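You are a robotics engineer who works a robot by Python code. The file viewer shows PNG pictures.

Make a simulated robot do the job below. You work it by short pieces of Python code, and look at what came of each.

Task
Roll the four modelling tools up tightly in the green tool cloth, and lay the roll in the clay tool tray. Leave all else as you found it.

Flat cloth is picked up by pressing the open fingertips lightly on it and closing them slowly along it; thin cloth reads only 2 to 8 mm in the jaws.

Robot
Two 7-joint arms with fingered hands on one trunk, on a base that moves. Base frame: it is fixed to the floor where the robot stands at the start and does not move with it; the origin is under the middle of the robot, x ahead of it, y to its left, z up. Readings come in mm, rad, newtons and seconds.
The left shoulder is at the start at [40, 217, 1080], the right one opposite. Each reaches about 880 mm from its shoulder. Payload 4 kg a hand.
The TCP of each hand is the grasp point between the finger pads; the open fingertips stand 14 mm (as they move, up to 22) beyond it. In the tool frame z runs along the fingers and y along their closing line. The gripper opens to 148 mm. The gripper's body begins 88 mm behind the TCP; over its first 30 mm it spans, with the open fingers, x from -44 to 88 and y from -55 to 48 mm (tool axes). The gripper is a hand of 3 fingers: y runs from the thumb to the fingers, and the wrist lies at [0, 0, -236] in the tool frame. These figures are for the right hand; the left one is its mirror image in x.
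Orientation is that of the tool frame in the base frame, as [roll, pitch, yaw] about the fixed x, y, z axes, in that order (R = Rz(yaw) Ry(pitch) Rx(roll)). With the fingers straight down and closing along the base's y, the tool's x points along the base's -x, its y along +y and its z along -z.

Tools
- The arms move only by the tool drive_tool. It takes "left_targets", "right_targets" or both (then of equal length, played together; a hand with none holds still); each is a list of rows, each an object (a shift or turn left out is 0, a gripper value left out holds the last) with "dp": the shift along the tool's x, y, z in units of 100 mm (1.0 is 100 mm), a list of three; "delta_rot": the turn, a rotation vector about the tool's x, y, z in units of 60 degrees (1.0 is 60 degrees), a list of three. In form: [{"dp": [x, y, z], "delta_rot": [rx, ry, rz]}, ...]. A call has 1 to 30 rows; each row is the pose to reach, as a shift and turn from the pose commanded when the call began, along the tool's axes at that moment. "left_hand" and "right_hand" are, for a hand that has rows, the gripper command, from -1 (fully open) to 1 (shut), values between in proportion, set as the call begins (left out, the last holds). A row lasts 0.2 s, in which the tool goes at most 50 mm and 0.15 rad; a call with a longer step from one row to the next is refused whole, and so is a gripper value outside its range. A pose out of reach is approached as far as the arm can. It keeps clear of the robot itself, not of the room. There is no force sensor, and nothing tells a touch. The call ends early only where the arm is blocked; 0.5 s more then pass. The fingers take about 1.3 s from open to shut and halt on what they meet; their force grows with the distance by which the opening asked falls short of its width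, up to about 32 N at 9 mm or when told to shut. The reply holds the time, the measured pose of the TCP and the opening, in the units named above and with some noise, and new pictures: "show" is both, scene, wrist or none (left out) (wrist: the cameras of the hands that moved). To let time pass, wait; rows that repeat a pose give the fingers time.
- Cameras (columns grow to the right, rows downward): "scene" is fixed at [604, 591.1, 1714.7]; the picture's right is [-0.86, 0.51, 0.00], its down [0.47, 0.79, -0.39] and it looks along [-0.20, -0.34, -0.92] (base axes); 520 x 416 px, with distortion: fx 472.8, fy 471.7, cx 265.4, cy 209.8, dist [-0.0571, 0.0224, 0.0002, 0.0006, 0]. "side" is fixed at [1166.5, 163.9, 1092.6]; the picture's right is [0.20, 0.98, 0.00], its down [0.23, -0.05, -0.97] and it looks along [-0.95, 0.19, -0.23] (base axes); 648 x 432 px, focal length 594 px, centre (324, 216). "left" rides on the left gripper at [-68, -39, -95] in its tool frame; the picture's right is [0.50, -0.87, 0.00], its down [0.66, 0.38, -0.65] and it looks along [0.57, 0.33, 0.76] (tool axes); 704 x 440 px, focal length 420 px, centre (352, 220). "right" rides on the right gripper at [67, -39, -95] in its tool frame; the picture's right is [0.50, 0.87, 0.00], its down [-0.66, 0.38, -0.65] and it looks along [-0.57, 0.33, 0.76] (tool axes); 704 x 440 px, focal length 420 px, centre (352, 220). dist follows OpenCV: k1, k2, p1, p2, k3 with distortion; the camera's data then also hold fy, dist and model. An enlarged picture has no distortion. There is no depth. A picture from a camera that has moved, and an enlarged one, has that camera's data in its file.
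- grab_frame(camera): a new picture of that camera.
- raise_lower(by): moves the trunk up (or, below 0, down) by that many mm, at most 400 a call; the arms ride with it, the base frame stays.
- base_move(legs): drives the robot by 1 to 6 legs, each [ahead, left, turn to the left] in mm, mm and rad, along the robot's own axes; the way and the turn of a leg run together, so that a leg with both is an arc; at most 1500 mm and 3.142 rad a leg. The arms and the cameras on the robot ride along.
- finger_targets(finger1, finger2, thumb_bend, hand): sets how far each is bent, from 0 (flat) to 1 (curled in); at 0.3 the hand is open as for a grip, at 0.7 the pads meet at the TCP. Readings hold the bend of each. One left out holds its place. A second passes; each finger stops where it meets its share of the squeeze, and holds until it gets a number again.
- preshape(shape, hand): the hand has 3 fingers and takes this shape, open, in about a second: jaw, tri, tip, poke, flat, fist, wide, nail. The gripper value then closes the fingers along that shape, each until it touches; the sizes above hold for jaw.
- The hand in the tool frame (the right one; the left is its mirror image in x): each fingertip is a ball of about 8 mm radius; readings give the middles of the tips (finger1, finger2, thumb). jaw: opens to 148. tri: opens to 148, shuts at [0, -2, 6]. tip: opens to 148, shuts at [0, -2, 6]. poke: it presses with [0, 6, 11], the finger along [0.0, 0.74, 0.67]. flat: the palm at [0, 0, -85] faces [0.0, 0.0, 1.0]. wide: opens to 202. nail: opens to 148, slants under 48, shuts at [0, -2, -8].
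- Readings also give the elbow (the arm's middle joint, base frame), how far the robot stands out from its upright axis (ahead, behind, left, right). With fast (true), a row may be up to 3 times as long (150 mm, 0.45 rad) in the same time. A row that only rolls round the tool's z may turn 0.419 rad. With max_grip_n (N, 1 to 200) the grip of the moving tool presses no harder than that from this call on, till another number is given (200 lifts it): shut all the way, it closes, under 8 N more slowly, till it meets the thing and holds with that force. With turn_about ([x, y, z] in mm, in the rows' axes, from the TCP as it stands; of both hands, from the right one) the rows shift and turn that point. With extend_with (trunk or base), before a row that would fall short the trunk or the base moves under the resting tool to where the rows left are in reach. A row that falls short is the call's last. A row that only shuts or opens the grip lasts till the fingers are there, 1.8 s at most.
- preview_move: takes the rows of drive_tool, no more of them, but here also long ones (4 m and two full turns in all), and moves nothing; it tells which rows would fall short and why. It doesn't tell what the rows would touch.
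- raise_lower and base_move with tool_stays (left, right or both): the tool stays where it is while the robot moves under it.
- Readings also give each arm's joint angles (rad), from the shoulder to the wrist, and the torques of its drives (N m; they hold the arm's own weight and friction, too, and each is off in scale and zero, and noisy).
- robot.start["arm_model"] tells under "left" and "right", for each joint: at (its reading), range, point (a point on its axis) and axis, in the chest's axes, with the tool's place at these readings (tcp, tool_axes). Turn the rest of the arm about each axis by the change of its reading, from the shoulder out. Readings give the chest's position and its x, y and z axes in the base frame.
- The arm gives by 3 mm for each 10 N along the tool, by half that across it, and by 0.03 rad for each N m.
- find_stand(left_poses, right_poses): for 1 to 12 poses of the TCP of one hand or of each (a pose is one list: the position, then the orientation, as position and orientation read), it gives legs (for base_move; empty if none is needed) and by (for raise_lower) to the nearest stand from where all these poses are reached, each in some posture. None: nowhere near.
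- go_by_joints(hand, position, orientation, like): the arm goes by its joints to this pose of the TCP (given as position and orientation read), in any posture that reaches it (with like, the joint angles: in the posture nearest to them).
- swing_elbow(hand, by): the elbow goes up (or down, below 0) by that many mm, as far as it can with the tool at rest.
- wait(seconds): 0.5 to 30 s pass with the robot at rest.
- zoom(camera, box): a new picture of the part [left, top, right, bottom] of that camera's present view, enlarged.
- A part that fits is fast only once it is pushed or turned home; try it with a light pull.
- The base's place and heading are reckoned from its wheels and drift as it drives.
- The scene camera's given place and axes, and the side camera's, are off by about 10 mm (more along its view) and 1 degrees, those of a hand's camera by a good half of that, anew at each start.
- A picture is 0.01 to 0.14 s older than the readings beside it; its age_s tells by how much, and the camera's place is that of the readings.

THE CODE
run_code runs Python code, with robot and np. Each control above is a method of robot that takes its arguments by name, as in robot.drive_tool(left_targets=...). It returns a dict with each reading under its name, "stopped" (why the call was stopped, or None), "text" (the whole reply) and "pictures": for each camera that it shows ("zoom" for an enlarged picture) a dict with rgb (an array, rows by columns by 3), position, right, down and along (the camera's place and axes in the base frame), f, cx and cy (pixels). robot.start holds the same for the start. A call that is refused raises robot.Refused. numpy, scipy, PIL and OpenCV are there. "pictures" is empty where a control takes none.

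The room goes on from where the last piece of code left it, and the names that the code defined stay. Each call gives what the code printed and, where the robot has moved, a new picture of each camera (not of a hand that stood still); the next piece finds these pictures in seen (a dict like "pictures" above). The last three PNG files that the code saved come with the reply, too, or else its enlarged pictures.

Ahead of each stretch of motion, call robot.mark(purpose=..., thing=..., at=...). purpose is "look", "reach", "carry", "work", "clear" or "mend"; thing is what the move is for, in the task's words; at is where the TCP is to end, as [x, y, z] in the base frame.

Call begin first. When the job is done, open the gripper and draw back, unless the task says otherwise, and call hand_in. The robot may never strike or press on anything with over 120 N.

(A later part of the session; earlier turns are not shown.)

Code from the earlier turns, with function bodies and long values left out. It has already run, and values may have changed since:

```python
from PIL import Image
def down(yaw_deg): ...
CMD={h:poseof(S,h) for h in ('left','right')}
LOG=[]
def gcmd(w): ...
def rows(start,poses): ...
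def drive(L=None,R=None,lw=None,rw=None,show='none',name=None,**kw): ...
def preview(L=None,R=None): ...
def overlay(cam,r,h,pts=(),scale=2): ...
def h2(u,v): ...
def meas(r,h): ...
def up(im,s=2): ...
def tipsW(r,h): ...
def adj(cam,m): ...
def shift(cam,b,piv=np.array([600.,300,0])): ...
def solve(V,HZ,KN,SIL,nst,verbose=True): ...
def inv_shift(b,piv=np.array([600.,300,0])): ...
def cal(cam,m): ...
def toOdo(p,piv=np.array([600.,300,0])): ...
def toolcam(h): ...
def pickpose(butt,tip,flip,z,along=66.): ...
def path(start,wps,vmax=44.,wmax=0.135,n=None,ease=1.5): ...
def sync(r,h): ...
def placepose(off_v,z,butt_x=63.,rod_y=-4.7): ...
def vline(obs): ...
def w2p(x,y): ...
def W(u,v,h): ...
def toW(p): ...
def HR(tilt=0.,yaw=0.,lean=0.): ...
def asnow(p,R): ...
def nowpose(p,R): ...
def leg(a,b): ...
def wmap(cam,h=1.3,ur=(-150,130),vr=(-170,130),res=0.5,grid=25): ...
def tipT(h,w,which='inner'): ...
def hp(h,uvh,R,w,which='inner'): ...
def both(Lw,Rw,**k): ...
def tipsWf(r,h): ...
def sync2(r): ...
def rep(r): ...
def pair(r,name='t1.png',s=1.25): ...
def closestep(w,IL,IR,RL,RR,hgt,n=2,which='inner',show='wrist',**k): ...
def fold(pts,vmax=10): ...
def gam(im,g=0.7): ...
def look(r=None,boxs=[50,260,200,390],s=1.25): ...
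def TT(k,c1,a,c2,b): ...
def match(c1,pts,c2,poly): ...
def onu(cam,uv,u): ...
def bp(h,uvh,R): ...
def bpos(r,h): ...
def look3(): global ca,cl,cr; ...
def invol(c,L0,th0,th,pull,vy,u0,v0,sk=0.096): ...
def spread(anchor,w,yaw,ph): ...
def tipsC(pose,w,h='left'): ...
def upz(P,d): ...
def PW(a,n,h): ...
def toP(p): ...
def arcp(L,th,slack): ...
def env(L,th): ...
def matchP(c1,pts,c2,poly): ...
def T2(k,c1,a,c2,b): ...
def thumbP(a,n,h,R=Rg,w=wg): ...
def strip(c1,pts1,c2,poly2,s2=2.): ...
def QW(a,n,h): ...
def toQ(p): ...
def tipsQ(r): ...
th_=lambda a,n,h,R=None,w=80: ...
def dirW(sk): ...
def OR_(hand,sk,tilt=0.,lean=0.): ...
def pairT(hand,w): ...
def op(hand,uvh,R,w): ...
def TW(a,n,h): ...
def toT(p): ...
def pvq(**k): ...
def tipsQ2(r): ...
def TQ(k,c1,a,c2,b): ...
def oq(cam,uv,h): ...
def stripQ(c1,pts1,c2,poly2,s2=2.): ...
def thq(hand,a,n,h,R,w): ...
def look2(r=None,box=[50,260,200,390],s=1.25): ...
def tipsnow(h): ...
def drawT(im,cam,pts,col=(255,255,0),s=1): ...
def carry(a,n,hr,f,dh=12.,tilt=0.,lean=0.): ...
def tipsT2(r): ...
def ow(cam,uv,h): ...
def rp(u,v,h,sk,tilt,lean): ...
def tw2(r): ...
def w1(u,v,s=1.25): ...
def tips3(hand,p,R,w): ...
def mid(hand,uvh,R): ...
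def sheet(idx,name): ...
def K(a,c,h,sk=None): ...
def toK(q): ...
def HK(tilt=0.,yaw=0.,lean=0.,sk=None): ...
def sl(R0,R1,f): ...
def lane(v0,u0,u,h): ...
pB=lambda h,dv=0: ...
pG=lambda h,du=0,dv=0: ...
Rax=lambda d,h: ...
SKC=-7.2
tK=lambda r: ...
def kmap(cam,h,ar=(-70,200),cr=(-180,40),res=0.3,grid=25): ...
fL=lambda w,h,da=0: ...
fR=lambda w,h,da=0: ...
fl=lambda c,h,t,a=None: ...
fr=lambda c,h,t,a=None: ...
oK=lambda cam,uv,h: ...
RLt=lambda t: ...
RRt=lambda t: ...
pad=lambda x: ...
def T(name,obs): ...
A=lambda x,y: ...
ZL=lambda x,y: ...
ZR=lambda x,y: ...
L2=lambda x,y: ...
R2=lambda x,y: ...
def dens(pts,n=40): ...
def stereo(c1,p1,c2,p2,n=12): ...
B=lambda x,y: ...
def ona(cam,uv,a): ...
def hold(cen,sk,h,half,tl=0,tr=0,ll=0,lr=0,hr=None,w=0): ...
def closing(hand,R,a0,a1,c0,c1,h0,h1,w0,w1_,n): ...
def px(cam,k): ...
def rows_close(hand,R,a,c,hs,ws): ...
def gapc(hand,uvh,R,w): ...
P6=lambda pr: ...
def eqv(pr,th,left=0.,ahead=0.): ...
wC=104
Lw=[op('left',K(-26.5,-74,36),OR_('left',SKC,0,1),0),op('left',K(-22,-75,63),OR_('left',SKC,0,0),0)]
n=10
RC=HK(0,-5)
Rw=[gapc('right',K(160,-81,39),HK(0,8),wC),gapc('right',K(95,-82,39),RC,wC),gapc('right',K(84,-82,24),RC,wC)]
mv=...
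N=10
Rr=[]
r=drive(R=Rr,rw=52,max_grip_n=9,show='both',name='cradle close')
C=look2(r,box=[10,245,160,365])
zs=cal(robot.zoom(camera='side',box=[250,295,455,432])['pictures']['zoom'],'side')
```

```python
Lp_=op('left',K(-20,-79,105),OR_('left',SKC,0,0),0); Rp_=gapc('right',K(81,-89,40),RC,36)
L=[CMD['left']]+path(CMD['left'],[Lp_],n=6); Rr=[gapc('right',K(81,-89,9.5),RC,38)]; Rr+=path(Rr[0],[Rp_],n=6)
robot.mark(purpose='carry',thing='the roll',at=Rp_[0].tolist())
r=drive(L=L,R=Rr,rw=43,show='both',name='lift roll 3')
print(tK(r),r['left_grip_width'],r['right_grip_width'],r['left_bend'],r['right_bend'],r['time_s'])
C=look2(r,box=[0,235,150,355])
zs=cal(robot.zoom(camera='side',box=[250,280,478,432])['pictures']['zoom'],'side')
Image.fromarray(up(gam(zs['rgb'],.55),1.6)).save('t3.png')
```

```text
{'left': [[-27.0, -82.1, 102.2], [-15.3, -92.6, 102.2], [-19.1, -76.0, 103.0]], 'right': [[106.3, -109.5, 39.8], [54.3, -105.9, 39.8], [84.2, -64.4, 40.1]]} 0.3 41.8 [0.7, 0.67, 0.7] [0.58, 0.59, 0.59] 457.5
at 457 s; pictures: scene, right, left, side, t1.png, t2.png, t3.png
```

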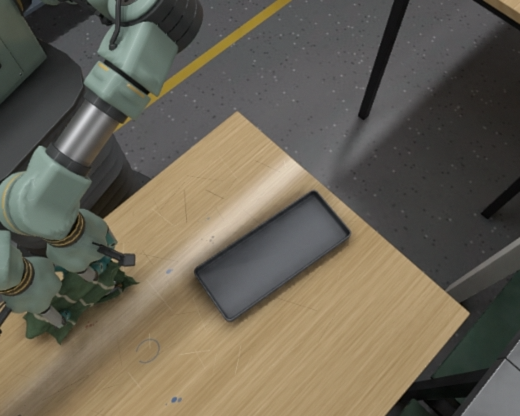

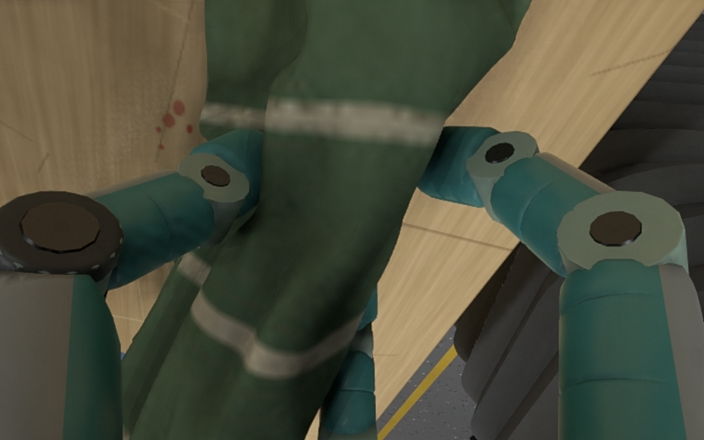

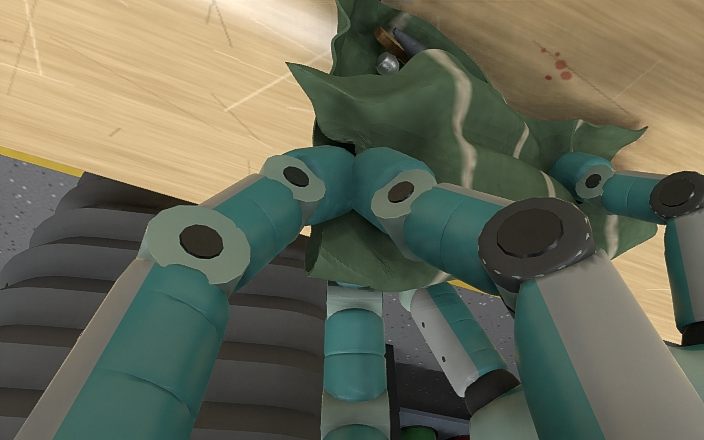

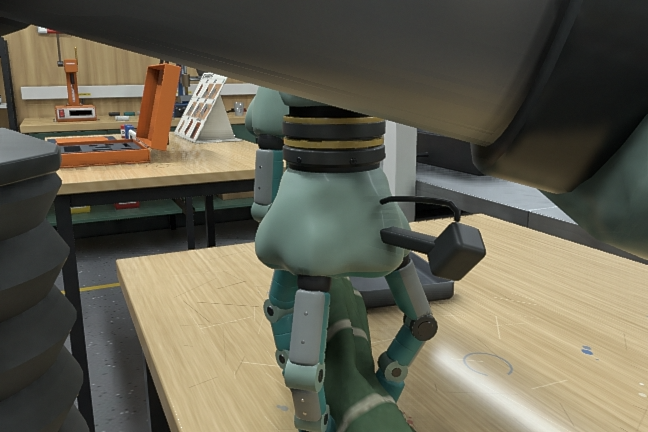

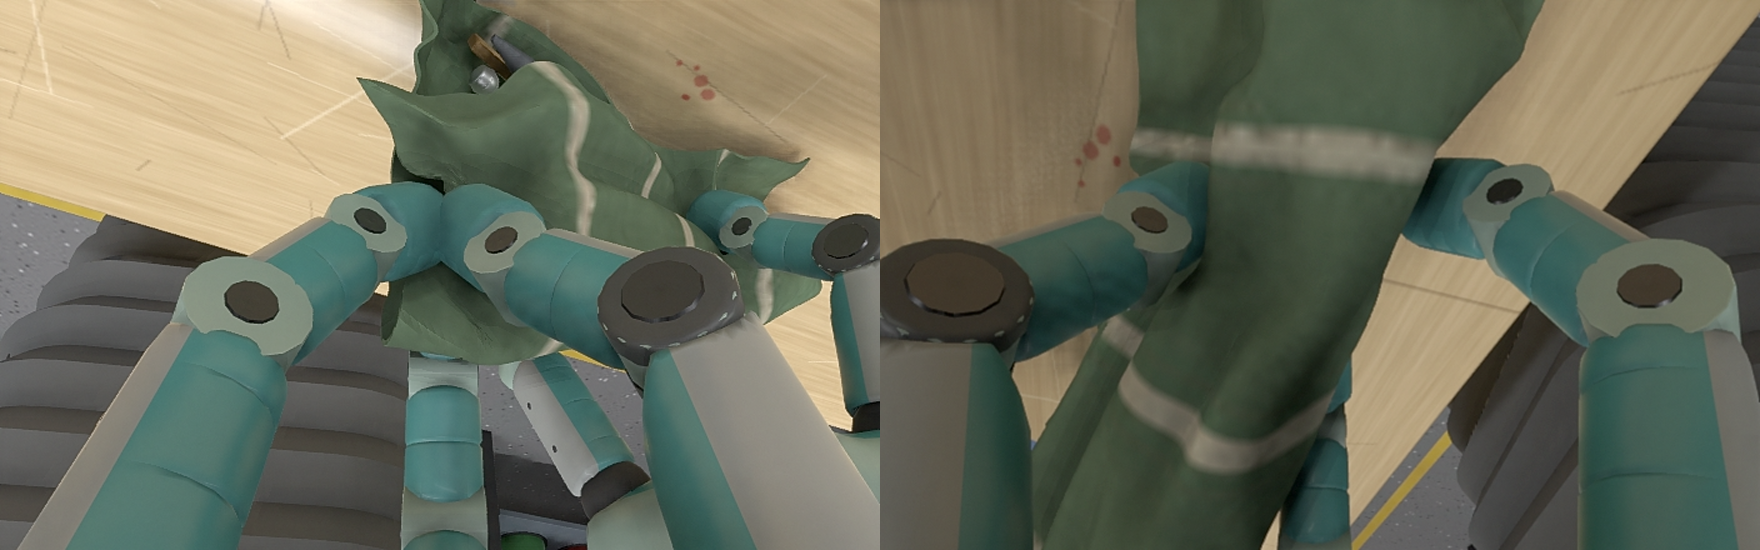

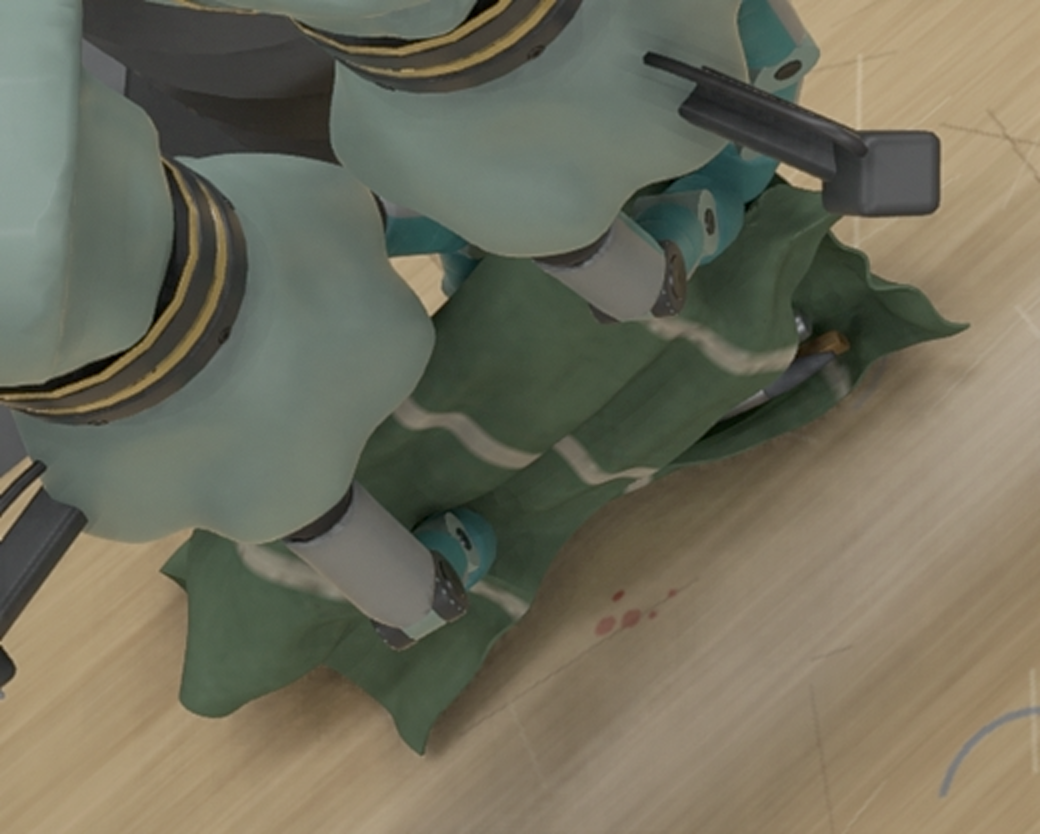

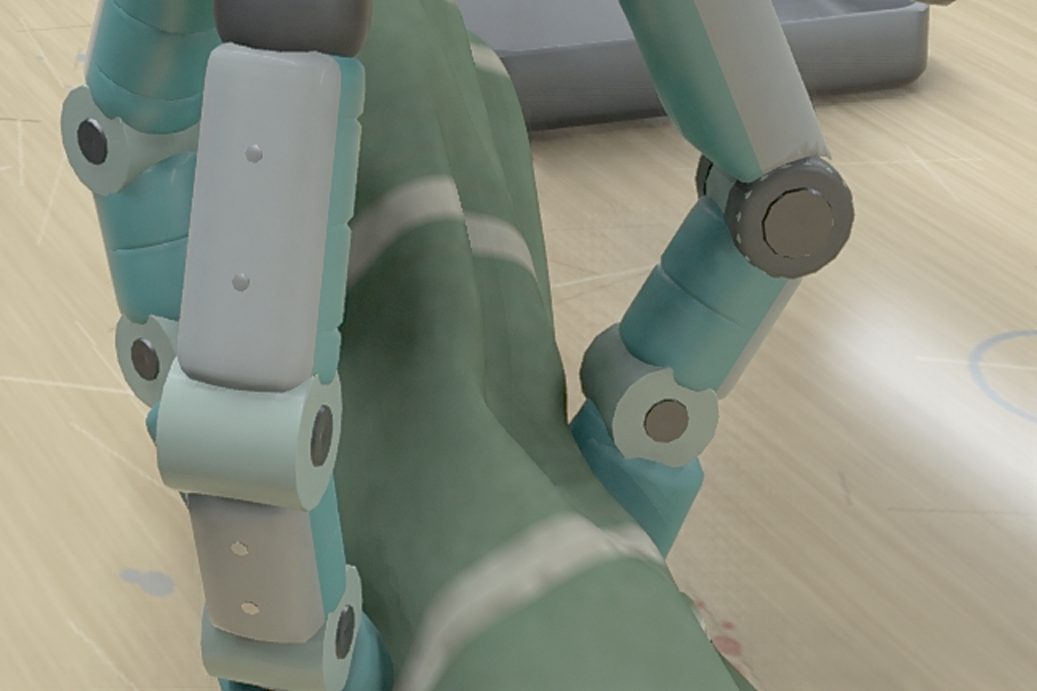

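```python
wl=cal(robot.zoom(camera='left',box=[280,0,600,200])['pictures']['zoom'],'left')
zl=cal(robot.zoom(camera='scene',box=[75,250,150,310])['pictures']['zoom'],'scene')
Image.fromarray(up(gam(wl['rgb'],.5),1.6)).save('t1.png')
Image.fromarray(up(gam(zl['rgb'],.5),2)).save('t2.png')
Image.fromarray(kmap(C['scene'],6,ar=(-80,210),cr=(-150,20),res=0.22)).save('t3.png')
```

```text
at 457 s; pictures: t1.png, t2.png, t3.png
```

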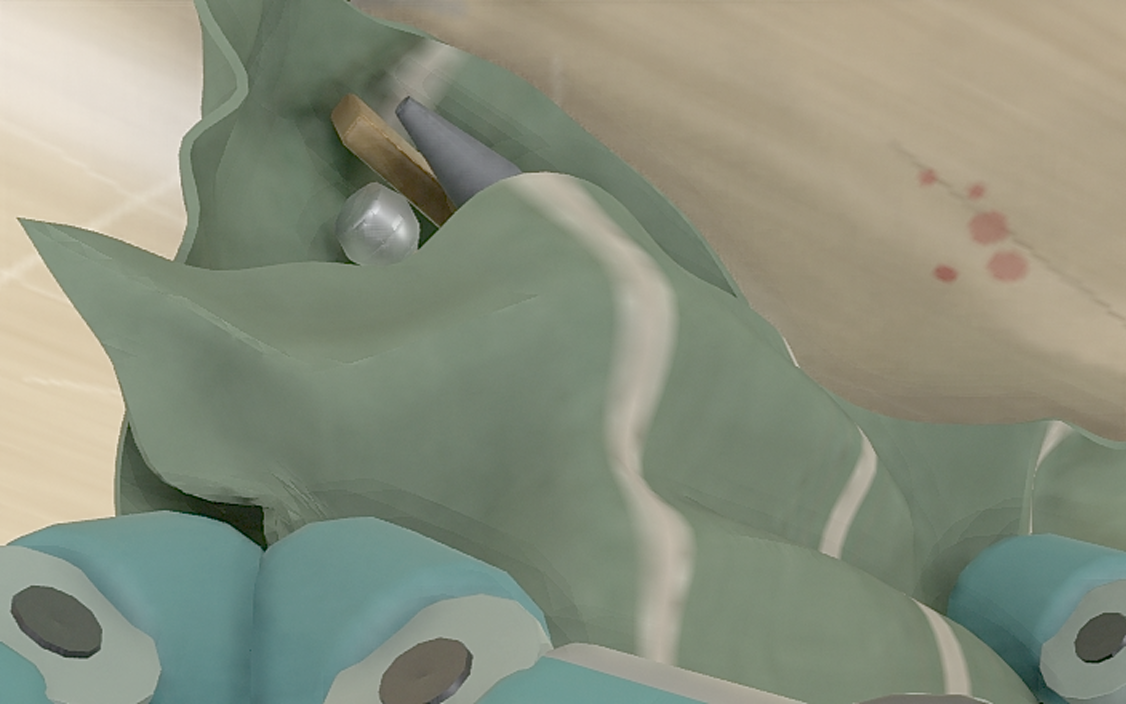

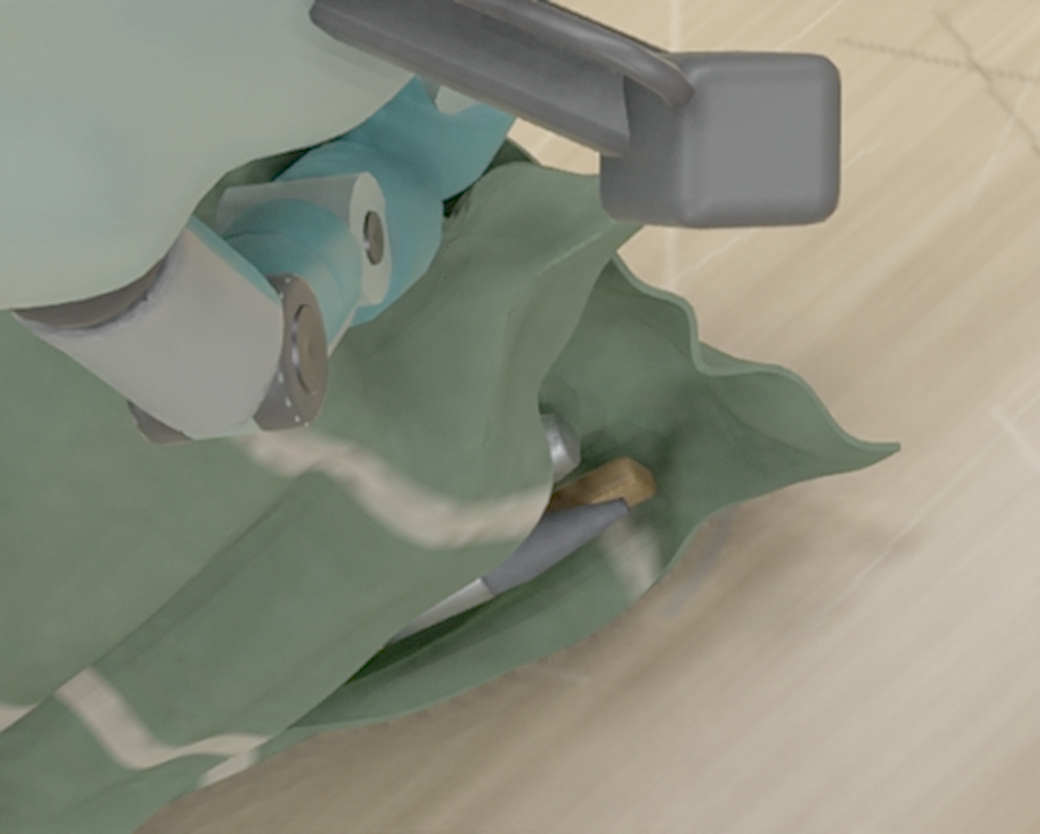

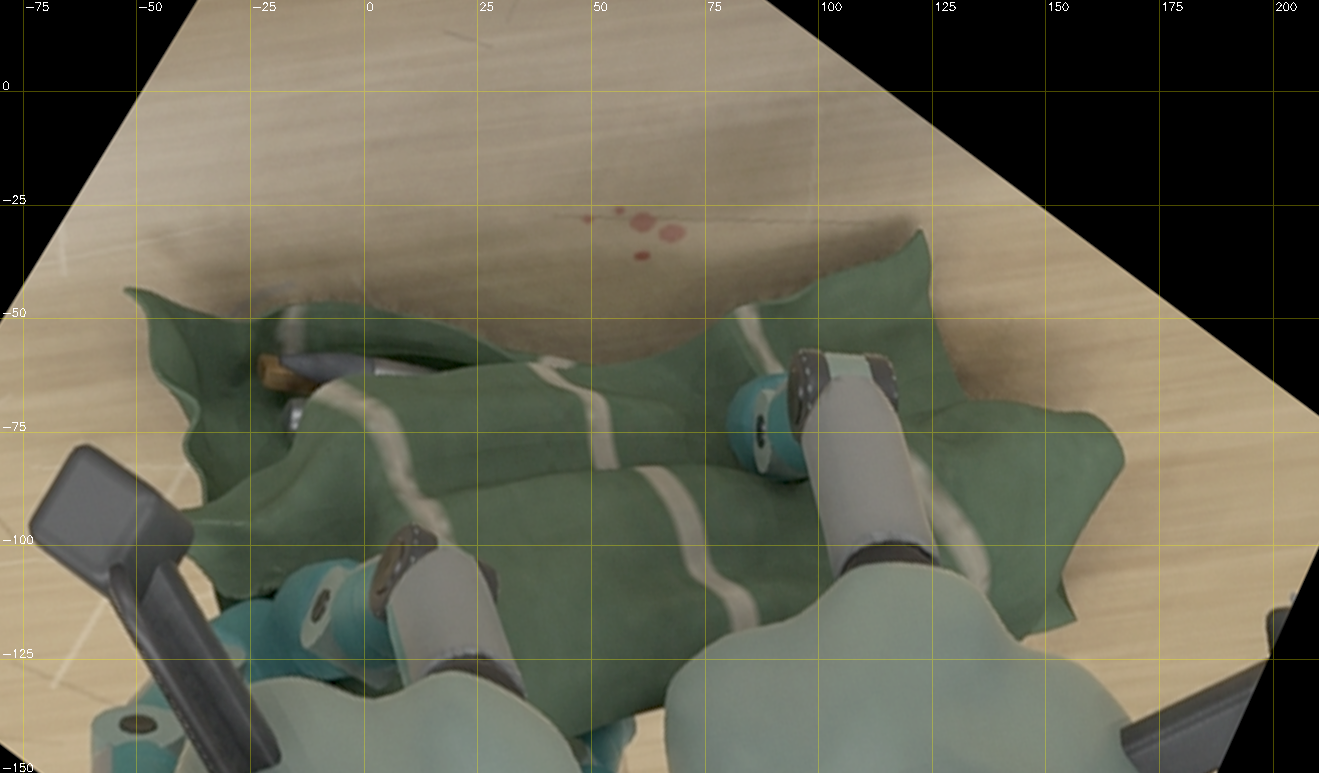

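```python
T('ball',[(wl,B(378,223)),(zl,A(548,447))])
T('wood tip',[(wl,B(345,108)),(zl,A(640,477))])
T('blue tip',[(wl,B(403,104)),(zl,A(626,507))])
T('flap s1 hem',[(wl,B(445,47)),(zl,A(645,588))])
T('side edge wiggle',[(wl,B(243,82)),(zl,A(703,372))])
T('outer s1 hem',[(wl,B(540,175)),(zl,A(543,503))])
T('s3 hem',[(C['left'],w1(722,152)),(C['right'],w1(1133-880,145)),(C['scene'],h2(522,612))])
T('R corner',[(C['left'],w1(808,160)),(C['scene'],h2(422,754))])
T('R tuft',[(C['left'],w1(820,287)),(C['scene'],h2(185,705))])
print('s3'); stereo(C['right'],[w1(1428-880,160),w1(1330-880,150),w1(1220-880,142)],C['scene'],[h2(243,548),h2(270,572),h2(330,595),h2(360,600)],n=6)
print('mid'); stereo(C['right'],[w1(1332-880,402),w1(1290-880,445),w1(1230-880,460),w1(1190-880,430),w1(1125-880,385)],C['scene'],[h2(400,412),h2(445,420),h2(490,450),h2(530,462)],n=8)
```

```text
ball [-16.4 -63.5  28.9] [0.4 0.4]
wood tip [-22.7 -59.   11.5] [0.1 0.1]
blue tip [-19.8 -52.5  22.6] [0.5 0.5]
flap s1 hem [-14.3 -48.6   2.9] [0.4 0.4]
side edge wiggle [-38.9 -55.4  39.9] [0.4 0.4]
outer s1 hem [-16.2 -42.4  66.6] [0.5 0.5]
s3 hem [ 80.6 -44.2  17.8] [1.2 0.5 1.1]
R corner [122.9 -31.6   5.3] [0.8 0.8]
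R tuft [158.4 -67.8  31.4] [1.3 1.3]
s3
   [122.8 -91.4  55.1] 4.5
   [121.4 -86.7  58.3] 1.4
   [119.9 -80.9  60.7] 0.0
   [117.9 -74.5  61.3] 0.0
   [114.1 -68.6  58.2] 0.0
   [109.8 -62.3  54.7] 0.0
mid
   [ 72.4 -95.   69.5] 6.7
   [ 70.6 -91.1  76.1] 5.8
   [ 69.1 -87.2  81.4] 4.5
   [ 67.9 -83.1  84.9] 2.2
   [ 66.2 -79.4  84.4] 0.0
   [ 60.6 -74.2  78. ] 0.0
   [ 58.2 -67.7  73.5] 0.0
   [ 53.9 -61.   67.5] 0.0
at 457 s; pictures: none, as the robot has not moved
```

```python
for i in list(range(82,100)):
    n,r_=LOG[i]
    print(i,n,r_['time_s'],'L',r_['left_grip_width'],r_['left_shape'],r_['left_bend'],tipsWf(r_,'left').round(0).tolist(),'| R',r_['right_grip_width'],r_['right_bend'],tipsWf(r_,'right').round(0).tolist(),list(r_['pictures'].keys()))
```

```text
82 over bundle 219.8 L 79.5 jaw [0.48, 0.49, 0.49] [[-28.0, -25.0, 39.0], [53.0, -36.0, 39.0], [21.0, 42.0, 38.0]] | R 27.0 [0.63, 0.62, 0.63] [[231.0, 78.0, 142.0], [193.0, 83.0, 142.0], [218.0, 113.0, 145.0]] ['right', 'left']
83 down on bundle 221.1 L 79.5 jaw [0.48, 0.49, 0.49] [[-28.0, -25.0, 12.0], [52.0, -37.0, 12.0], [22.0, 41.0, 11.0]] | R 27.0 [0.63, 0.62, 0.63] [[232.0, 78.0, 142.0], [194.0, 83.0, 143.0], [218.0, 113.0, 145.0]] []
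84 grip bundle 222.6 L 53.0 jaw [0.56, 0.56, 0.55] [[-15.0, -21.0, 11.0], [42.0, -28.0, 11.0], [21.0, 29.0, 11.0]] | R 27.0 [0.63, 0.62, 0.63] [[232.0, 78.0, 142.0], [194.0, 83.0, 143.0], [219.0, 113.0, 146.0]] ['left']
85 lift bundle 226.8 L 43.7 fingers [0.53, 0.54, 0.64] [[-22.0, -21.0, 38.0], [44.0, -30.0, 38.0], [18.0, 20.0, 35.0]] | R 27.0 [0.63, 0.62, 0.63] [[232.0, 78.0, 142.0], [194.0, 83.0, 143.0], [218.0, 113.0, 145.0]] ['left']
86 down on bundle 2 230.3 L 79.7 jaw [0.48, 0.49, 0.48] [[-37.0, -42.0, 11.0], [44.0, -59.0, 11.0], [19.0, 19.0, 12.0]] | R 27.0 [0.63, 0.62, 0.63] [[231.0, 78.0, 142.0], [193.0, 83.0, 143.0], [218.0, 113.0, 145.0]] ['left']
87 sink 231.1 L 79.6 jaw [0.48, 0.49, 0.48] [[-38.0, -42.0, 11.0], [43.0, -59.0, 11.0], [18.0, 19.0, 12.0]] | R 27.0 [0.63, 0.62, 0.63] [[231.0, 78.0, 142.0], [193.0, 83.0, 143.0], [218.0, 113.0, 145.0]] []
88 grip bundle 2 233.0 L 49.7 jaw [0.6, 0.6, 0.56] [[-16.0, -35.0, 11.0], [28.0, -45.0, 12.0], [17.0, 9.0, 9.0]] | R 27.0 [0.63, 0.62, 0.63] [[231.0, 78.0, 142.0], [193.0, 83.0, 143.0], [218.0, 113.0, 145.0]] ['left']
89 test lift 2 235.9 L 42.6 jaw [0.58, 0.59, 0.59] [[-21.0, -33.0, 23.0], [30.0, -43.0, 23.0], [13.0, 4.0, 27.0]] | R 27.0 [0.63, 0.62, 0.63] [[231.0, 78.0, 142.0], [193.0, 83.0, 143.0], [218.0, 113.0, 145.0]] ['left']
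90 over ends 238.6 L 71.3 jaw [0.51, 0.51, 0.51] [[-121.0, 8.0, 50.0], [-65.0, -42.0, 49.0], [-52.0, 32.0, 50.0]] | R 84.0 [0.47, 0.48, 0.48] [[168.0, -52.0, 45.0], [86.0, -78.0, 45.0], [104.0, 7.0, 45.0]] ['right', 'left']
91 thumbs on tail 240.7 L 71.3 jaw [0.51, 0.51, 0.51] [[-120.0, 9.0, 10.0], [-64.0, -41.0, 11.0], [-51.0, 33.0, 9.0]] | R 84.0 [0.47, 0.48, 0.48] [[159.0, -55.0, 12.0], [77.0, -82.0, 13.0], [95.0, 3.0, 11.0]] ['right', 'left']
92 snug tail 242.3 L 70.9 jaw [0.51, 0.51, 0.51] [[-119.0, 24.0, 9.0], [-61.0, -26.0, 10.0], [-47.0, 47.0, 9.0]] | R 83.9 [0.47, 0.48, 0.47] [[163.0, -40.0, 10.0], [81.0, -66.0, 11.0], [99.0, 19.0, 9.0]] ['right', 'left']
93 centre on ends 243.7 L 72.6 jaw [0.51, 0.51, 0.5] [[-118.0, 18.0, 20.0], [-61.0, -33.0, 20.0], [-46.0, 42.0, 19.0]] | R 84.1 [0.47, 0.48, 0.47] [[163.0, -45.0, 12.0], [81.0, -71.0, 13.0], [99.0, 14.0, 13.0]] []
94 pinch right end 245.3 L 72.6 jaw [0.51, 0.51, 0.5] [[-119.0, 18.0, 20.0], [-61.0, -33.0, 20.0], [-47.0, 42.0, 19.0]] | R 42.0 [0.58, 0.59, 0.59] [[125.0, -39.0, 12.0], [77.0, -54.0, 13.0], [88.0, -3.0, 13.0]] ['right']
95 pinch left end 248.7 L 44.0 fingers [0.51, 0.56, 0.65] [[-118.0, 18.0, 20.0], [-65.0, -21.0, 17.0], [-60.0, 26.0, 17.0]] | R 0.3 [0.69, 0.68, 0.7] [[105.0, -34.0, 12.0], [90.0, -38.0, 12.0], [94.0, -23.0, 12.0]] []
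96 raise left for pinch 257.8 L 32.9 fingers [0.51, 0.59, 0.7] [[-119.0, 17.0, 26.0], [-69.0, -17.0, 23.0], [-71.0, 12.0, 27.0]] | R 0.3 [0.69, 0.68, 0.7] [[105.0, -34.0, 12.0], [89.0, -38.0, 12.0], [94.0, -23.0, 12.0]] ['left']
97 test lift 3 259.5 L 33.1 fingers [0.51, 0.6, 0.7] [[-119.0, 18.0, 46.0], [-67.0, -15.0, 44.0], [-71.0, 13.0, 47.0]] | R 0.3 [0.69, 0.68, 0.7] [[103.0, -34.0, 33.0], [88.0, -38.0, 34.0], [93.0, -23.0, 34.0]] ['right', 'left']
98 carry to tray 268.2 L 31.5 fingers [0.51, 0.66, 0.72] [[-406.0, 20.0, 82.0], [-353.0, 1.0, 81.0], [-360.0, 18.0, 85.0]] | R 0.3 [0.69, 0.68, 0.7] [[-183.0, -19.0, 66.0], [-197.0, -24.0, 70.0], [-193.0, -9.0, 71.0]] ['right', 'left']
99 drag back 272.7 L 71.8 jaw [0.5, 0.51, 0.5] [[-165.0, -17.0, 60.0], [-103.0, -55.0, 85.0], [-103.0, 21.0, 84.0]] | R 0.3 [0.69, 0.68, 0.7] [[130.0, -15.0, 13.0], [116.0, -22.0, 13.0], [117.0, -7.0, 14.0]] ['right', 'left']
at 457 s; pictures: none, as the robot has not moved
```

```python
robot.mark(purpose='mend',thing='the roll: hold the tools firmly',at=CMD['right'][0].tolist())
r=drive(R=[CMD['right']],rw=0,max_grip_n=10,show='both',name='shut on bundle')
print(tK(r),r['left_grip_width'],r['right_grip_width'],r['left_bend'],r['right_bend'],r['time_s'])
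C=look2(r,box=[0,235,150,355])
zs=cal(robot.zoom(camera='side',box=[250,280,478,432])['pictures']['zoom'],'side')
Image.fromarray(up(gam(zs['rgb'],.55),1.6)).save('t3.png')
```

```text
{'left': [[-26.8, -82.2, 102.5], [-15.1, -92.7, 102.4], [-18.9, -76.1, 103.3]], 'right': [[97.1, -104.8, 40.1], [62.2, -102.5, 39.5], [83.7, -74.6, 39.9]]} 0.3 20.8 [0.7, 0.67, 0.7] [0.63, 0.63, 0.65] 458.3
at 460 s; pictures: scene, right, side, t1.png, t2.png, t3.png
```

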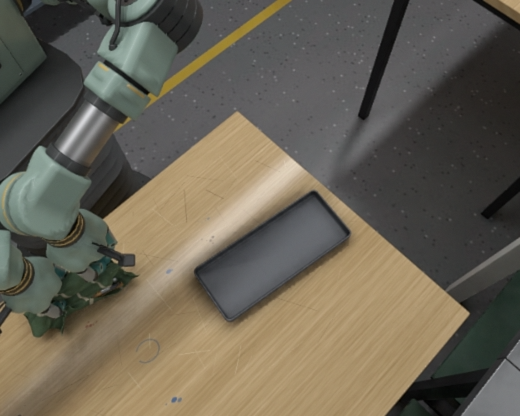

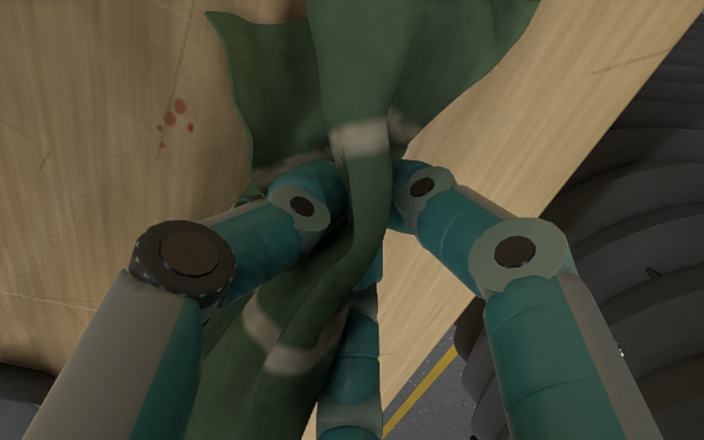

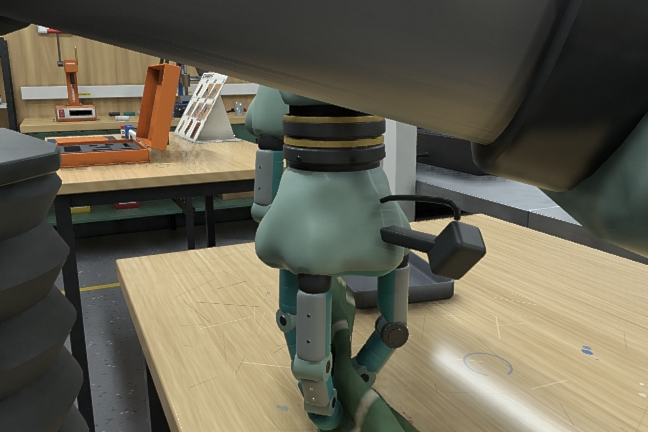

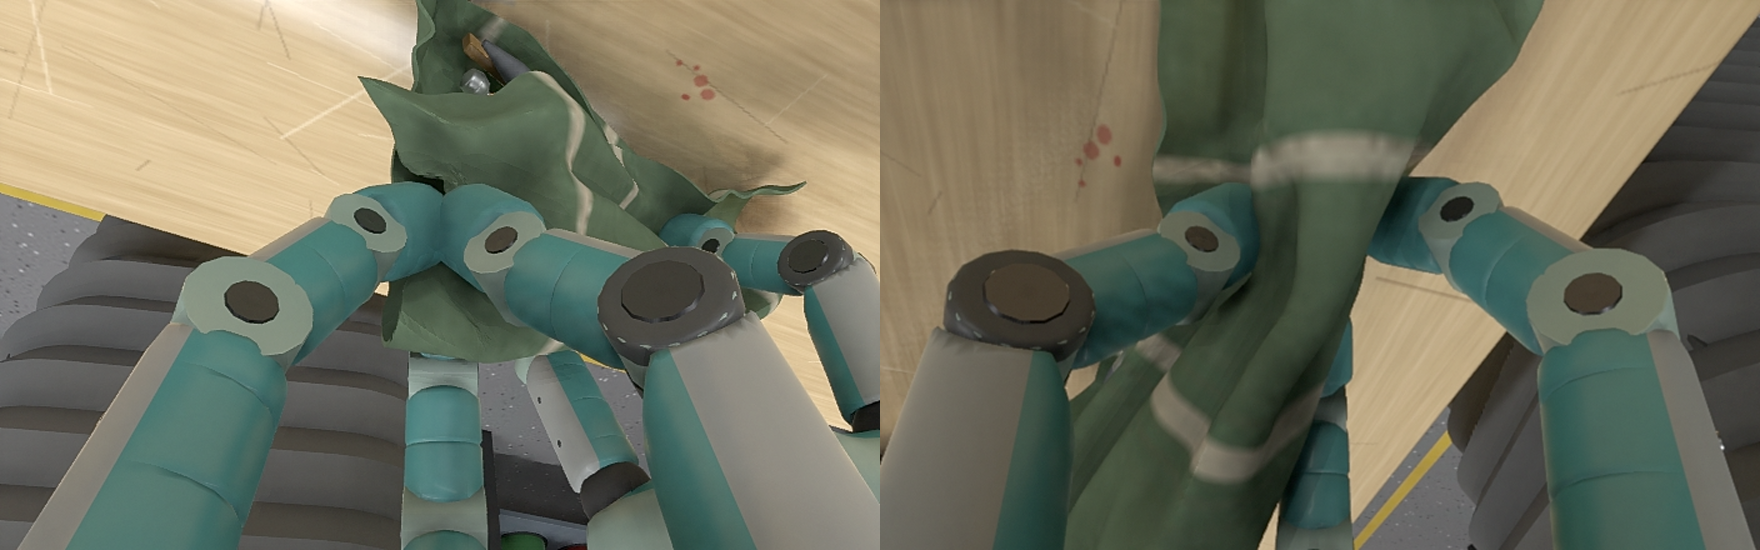

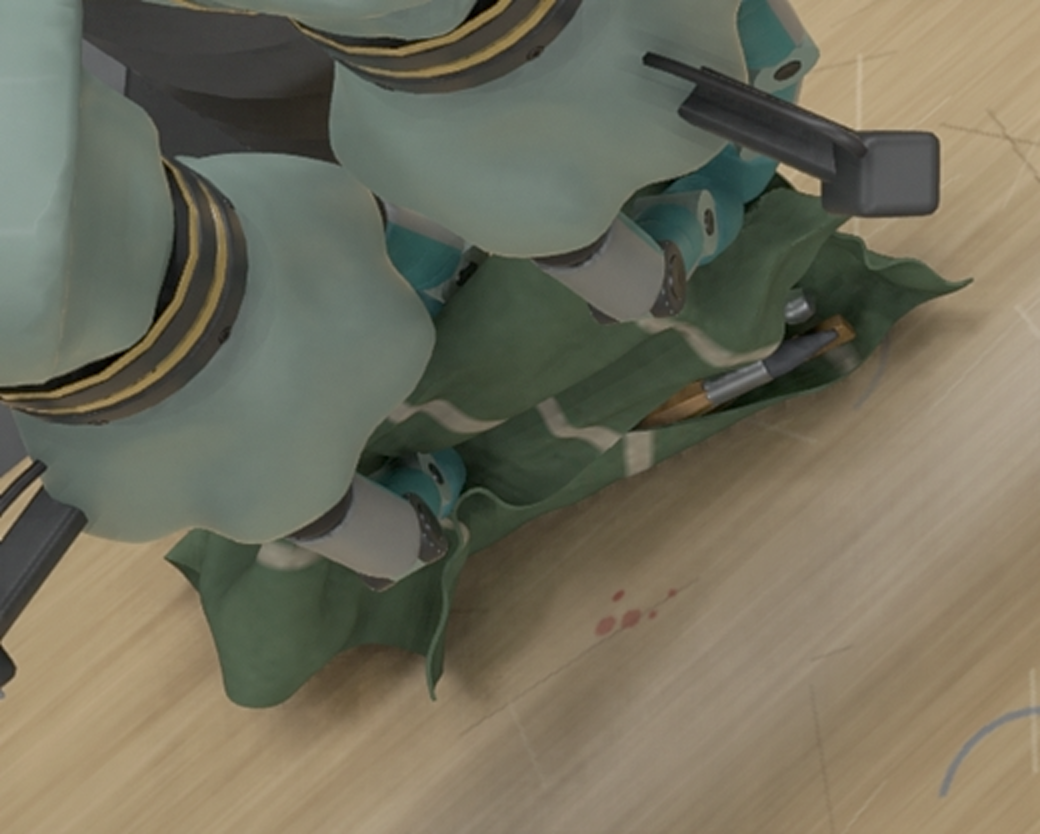

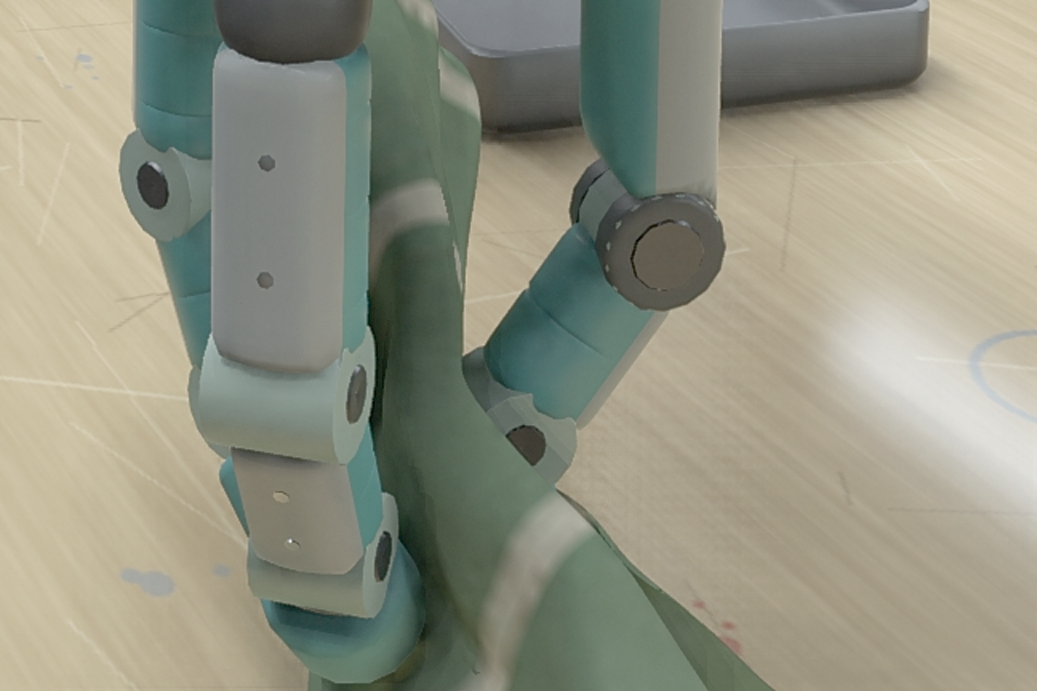

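```python
print(r['right_grip_width'])
RC2=HK(0,-10)
Lw=[op('left',K(-24,-96,88),OR_('left',SKC,0,-4),0)]
Rw=[gapc('right',K(80,-86,40),HK(0,-7),30),gapc('right',K(82,-80,36),RC2,104)]
mv=dict(L=path(CMD['left'],Lw,n=5),R=path(CMD['right'],Rw,n=5))
s=pvq(**mv); print(s)
robot.mark(purpose='mend',thing='the roll: open the hand round the unwound bundle',at=Rw[-1][0].tolist())
r=drive(R=mv['R'],rw=104,max_grip_n=200,name='open right cage')
r=drive(L=mv['L'],show='both',name='left ease')
print(tK(r),r['left_grip_width'],r['right_grip_width'],r['left_bend'],r['right_bend'],r['time_s'])
C=look2(box=[0,235,150,355])
zs=cal(robot.zoom(camera='side',box=[250,280,478,432])['pictures']['zoom'],'side')
Image.fromarray(up(gam(zs['rgb'],.55),1.6)).save('t3.png')
```

```text
20.8
every row is in reach
{'left': [[-30.8, -97.5, 86.4], [-19.1, -108.0, 87.2], [-22.9, -91.4, 87.8]], 'right': [[128.1, -131.3, 36.3], [25.9, -113.0, 36.1], [91.6, -33.3, 37.1]]} 0.3 101.7 [0.7, 0.67, 0.7] [0.42, 0.42, 0.43] 465.2
at 465 s; pictures: scene, right, left, side, t1.png, t2.png, t3.png
```

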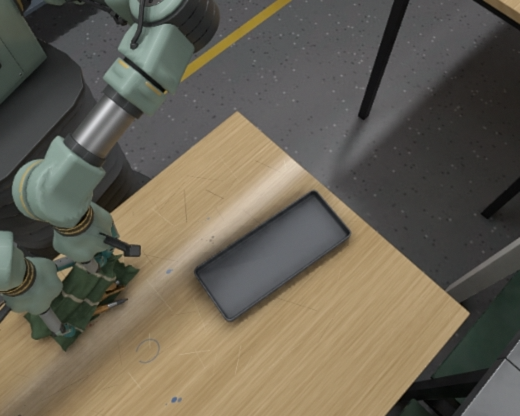

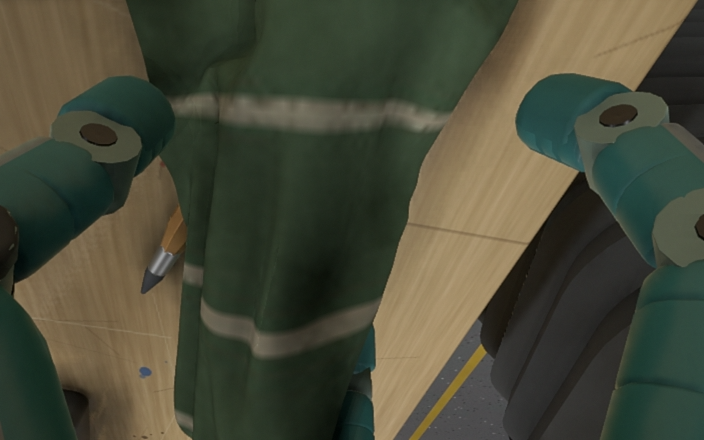

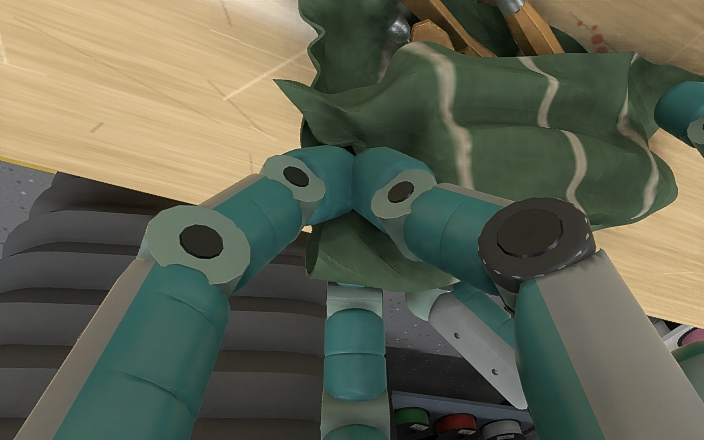

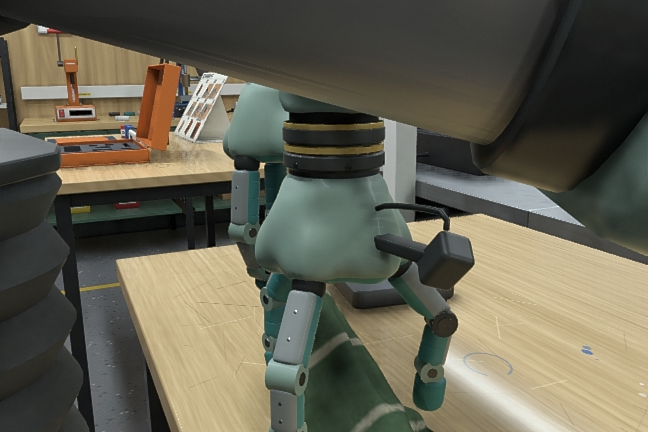

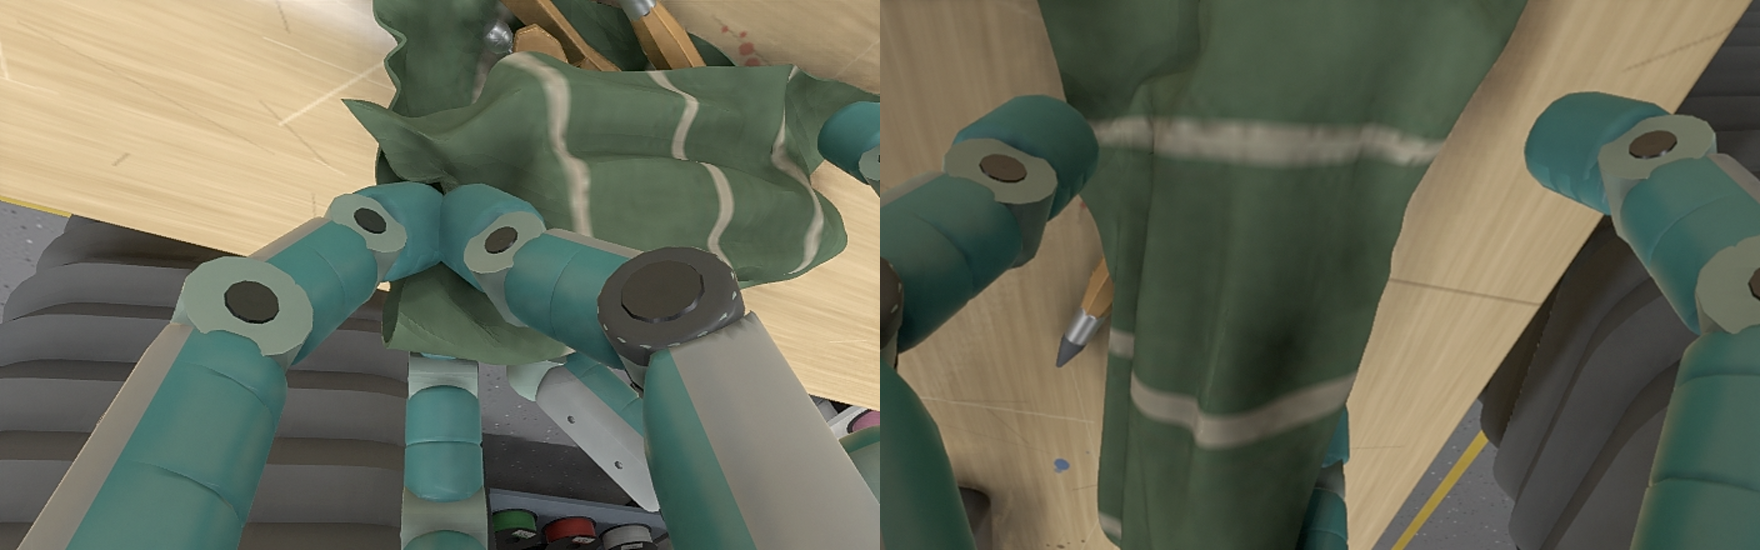

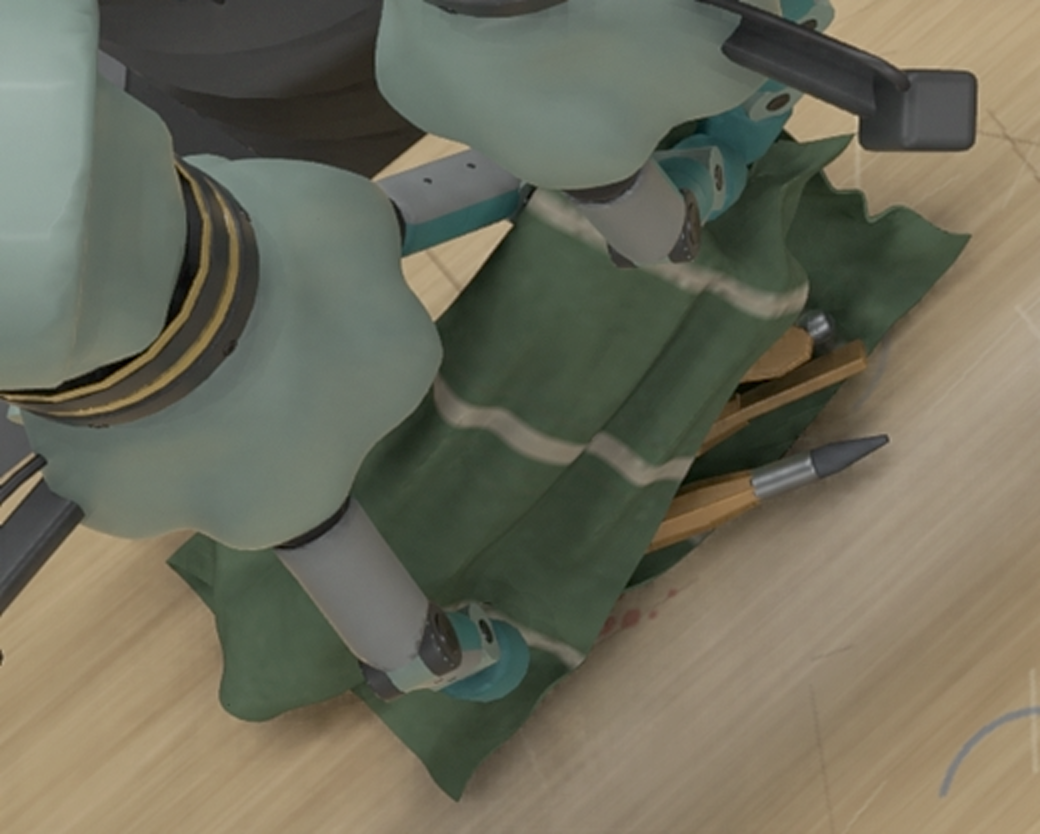

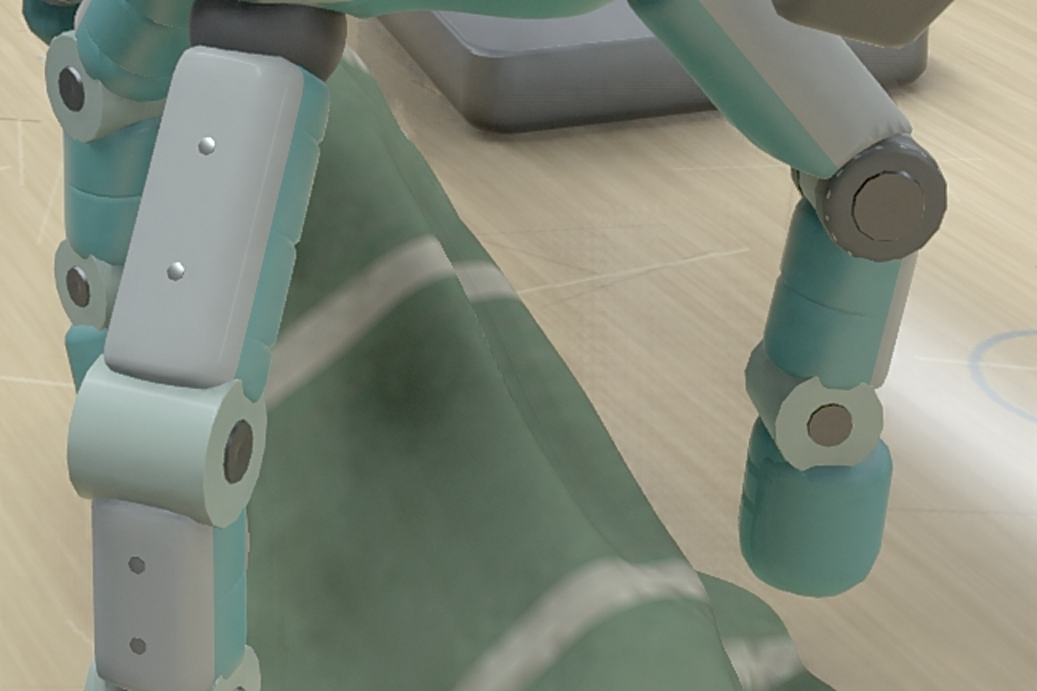

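```python
zr=cal(robot.zoom(camera='scene',box=[15,295,105,367])['pictures']['zoom'],'scene')
Image.fromarray(up(gam(zr['rgb'],.5),2)).save('t1.png')
Image.fromarray(kmap(C['scene'],3,ar=(-80,210),cr=(-150,20),res=0.22)).save('t2.png')
zs=cal(robot.zoom(camera='side',box=[330,350,453,432])['pictures']['zoom'],'side')
Image.fromarray(up(gam(zs['rgb'],.55),1.6)).save('t3.png')
T('s3 hem',[(C['left'],w1(793,67)),(C['scene'],h2(578,662))])
T('mid hem',[(C['left'],w1(655,72)),(C['scene'],h2(690,468))])
T('s1 hem',[(C['left'],w1(512,58)),(C['scene'],h2(803,295))])
T('L corner',[(C['left'],w1(342,99)),(C['scene'],h2(853,135))])
T('blue tip',[(C['right'],w1(1060-880,366)),(C['scene'],h2(887,438))])
```

```text
s3 hem [ 78.1 -27.    7.7] [0.7 0.7]
mid hem [ 26.8 -49.3  23.2] [1.1 1.1]
s1 hem [-24.  -61.5  49.4] [0.6 0.6]
L corner [-58.6 -81.8  71.4] [0.1 0.1]
blue tip [-18.6 -29.1   8.1] [0.2 0.2]
at 465 s; pictures: t1.png, t2.png, t3.png
```

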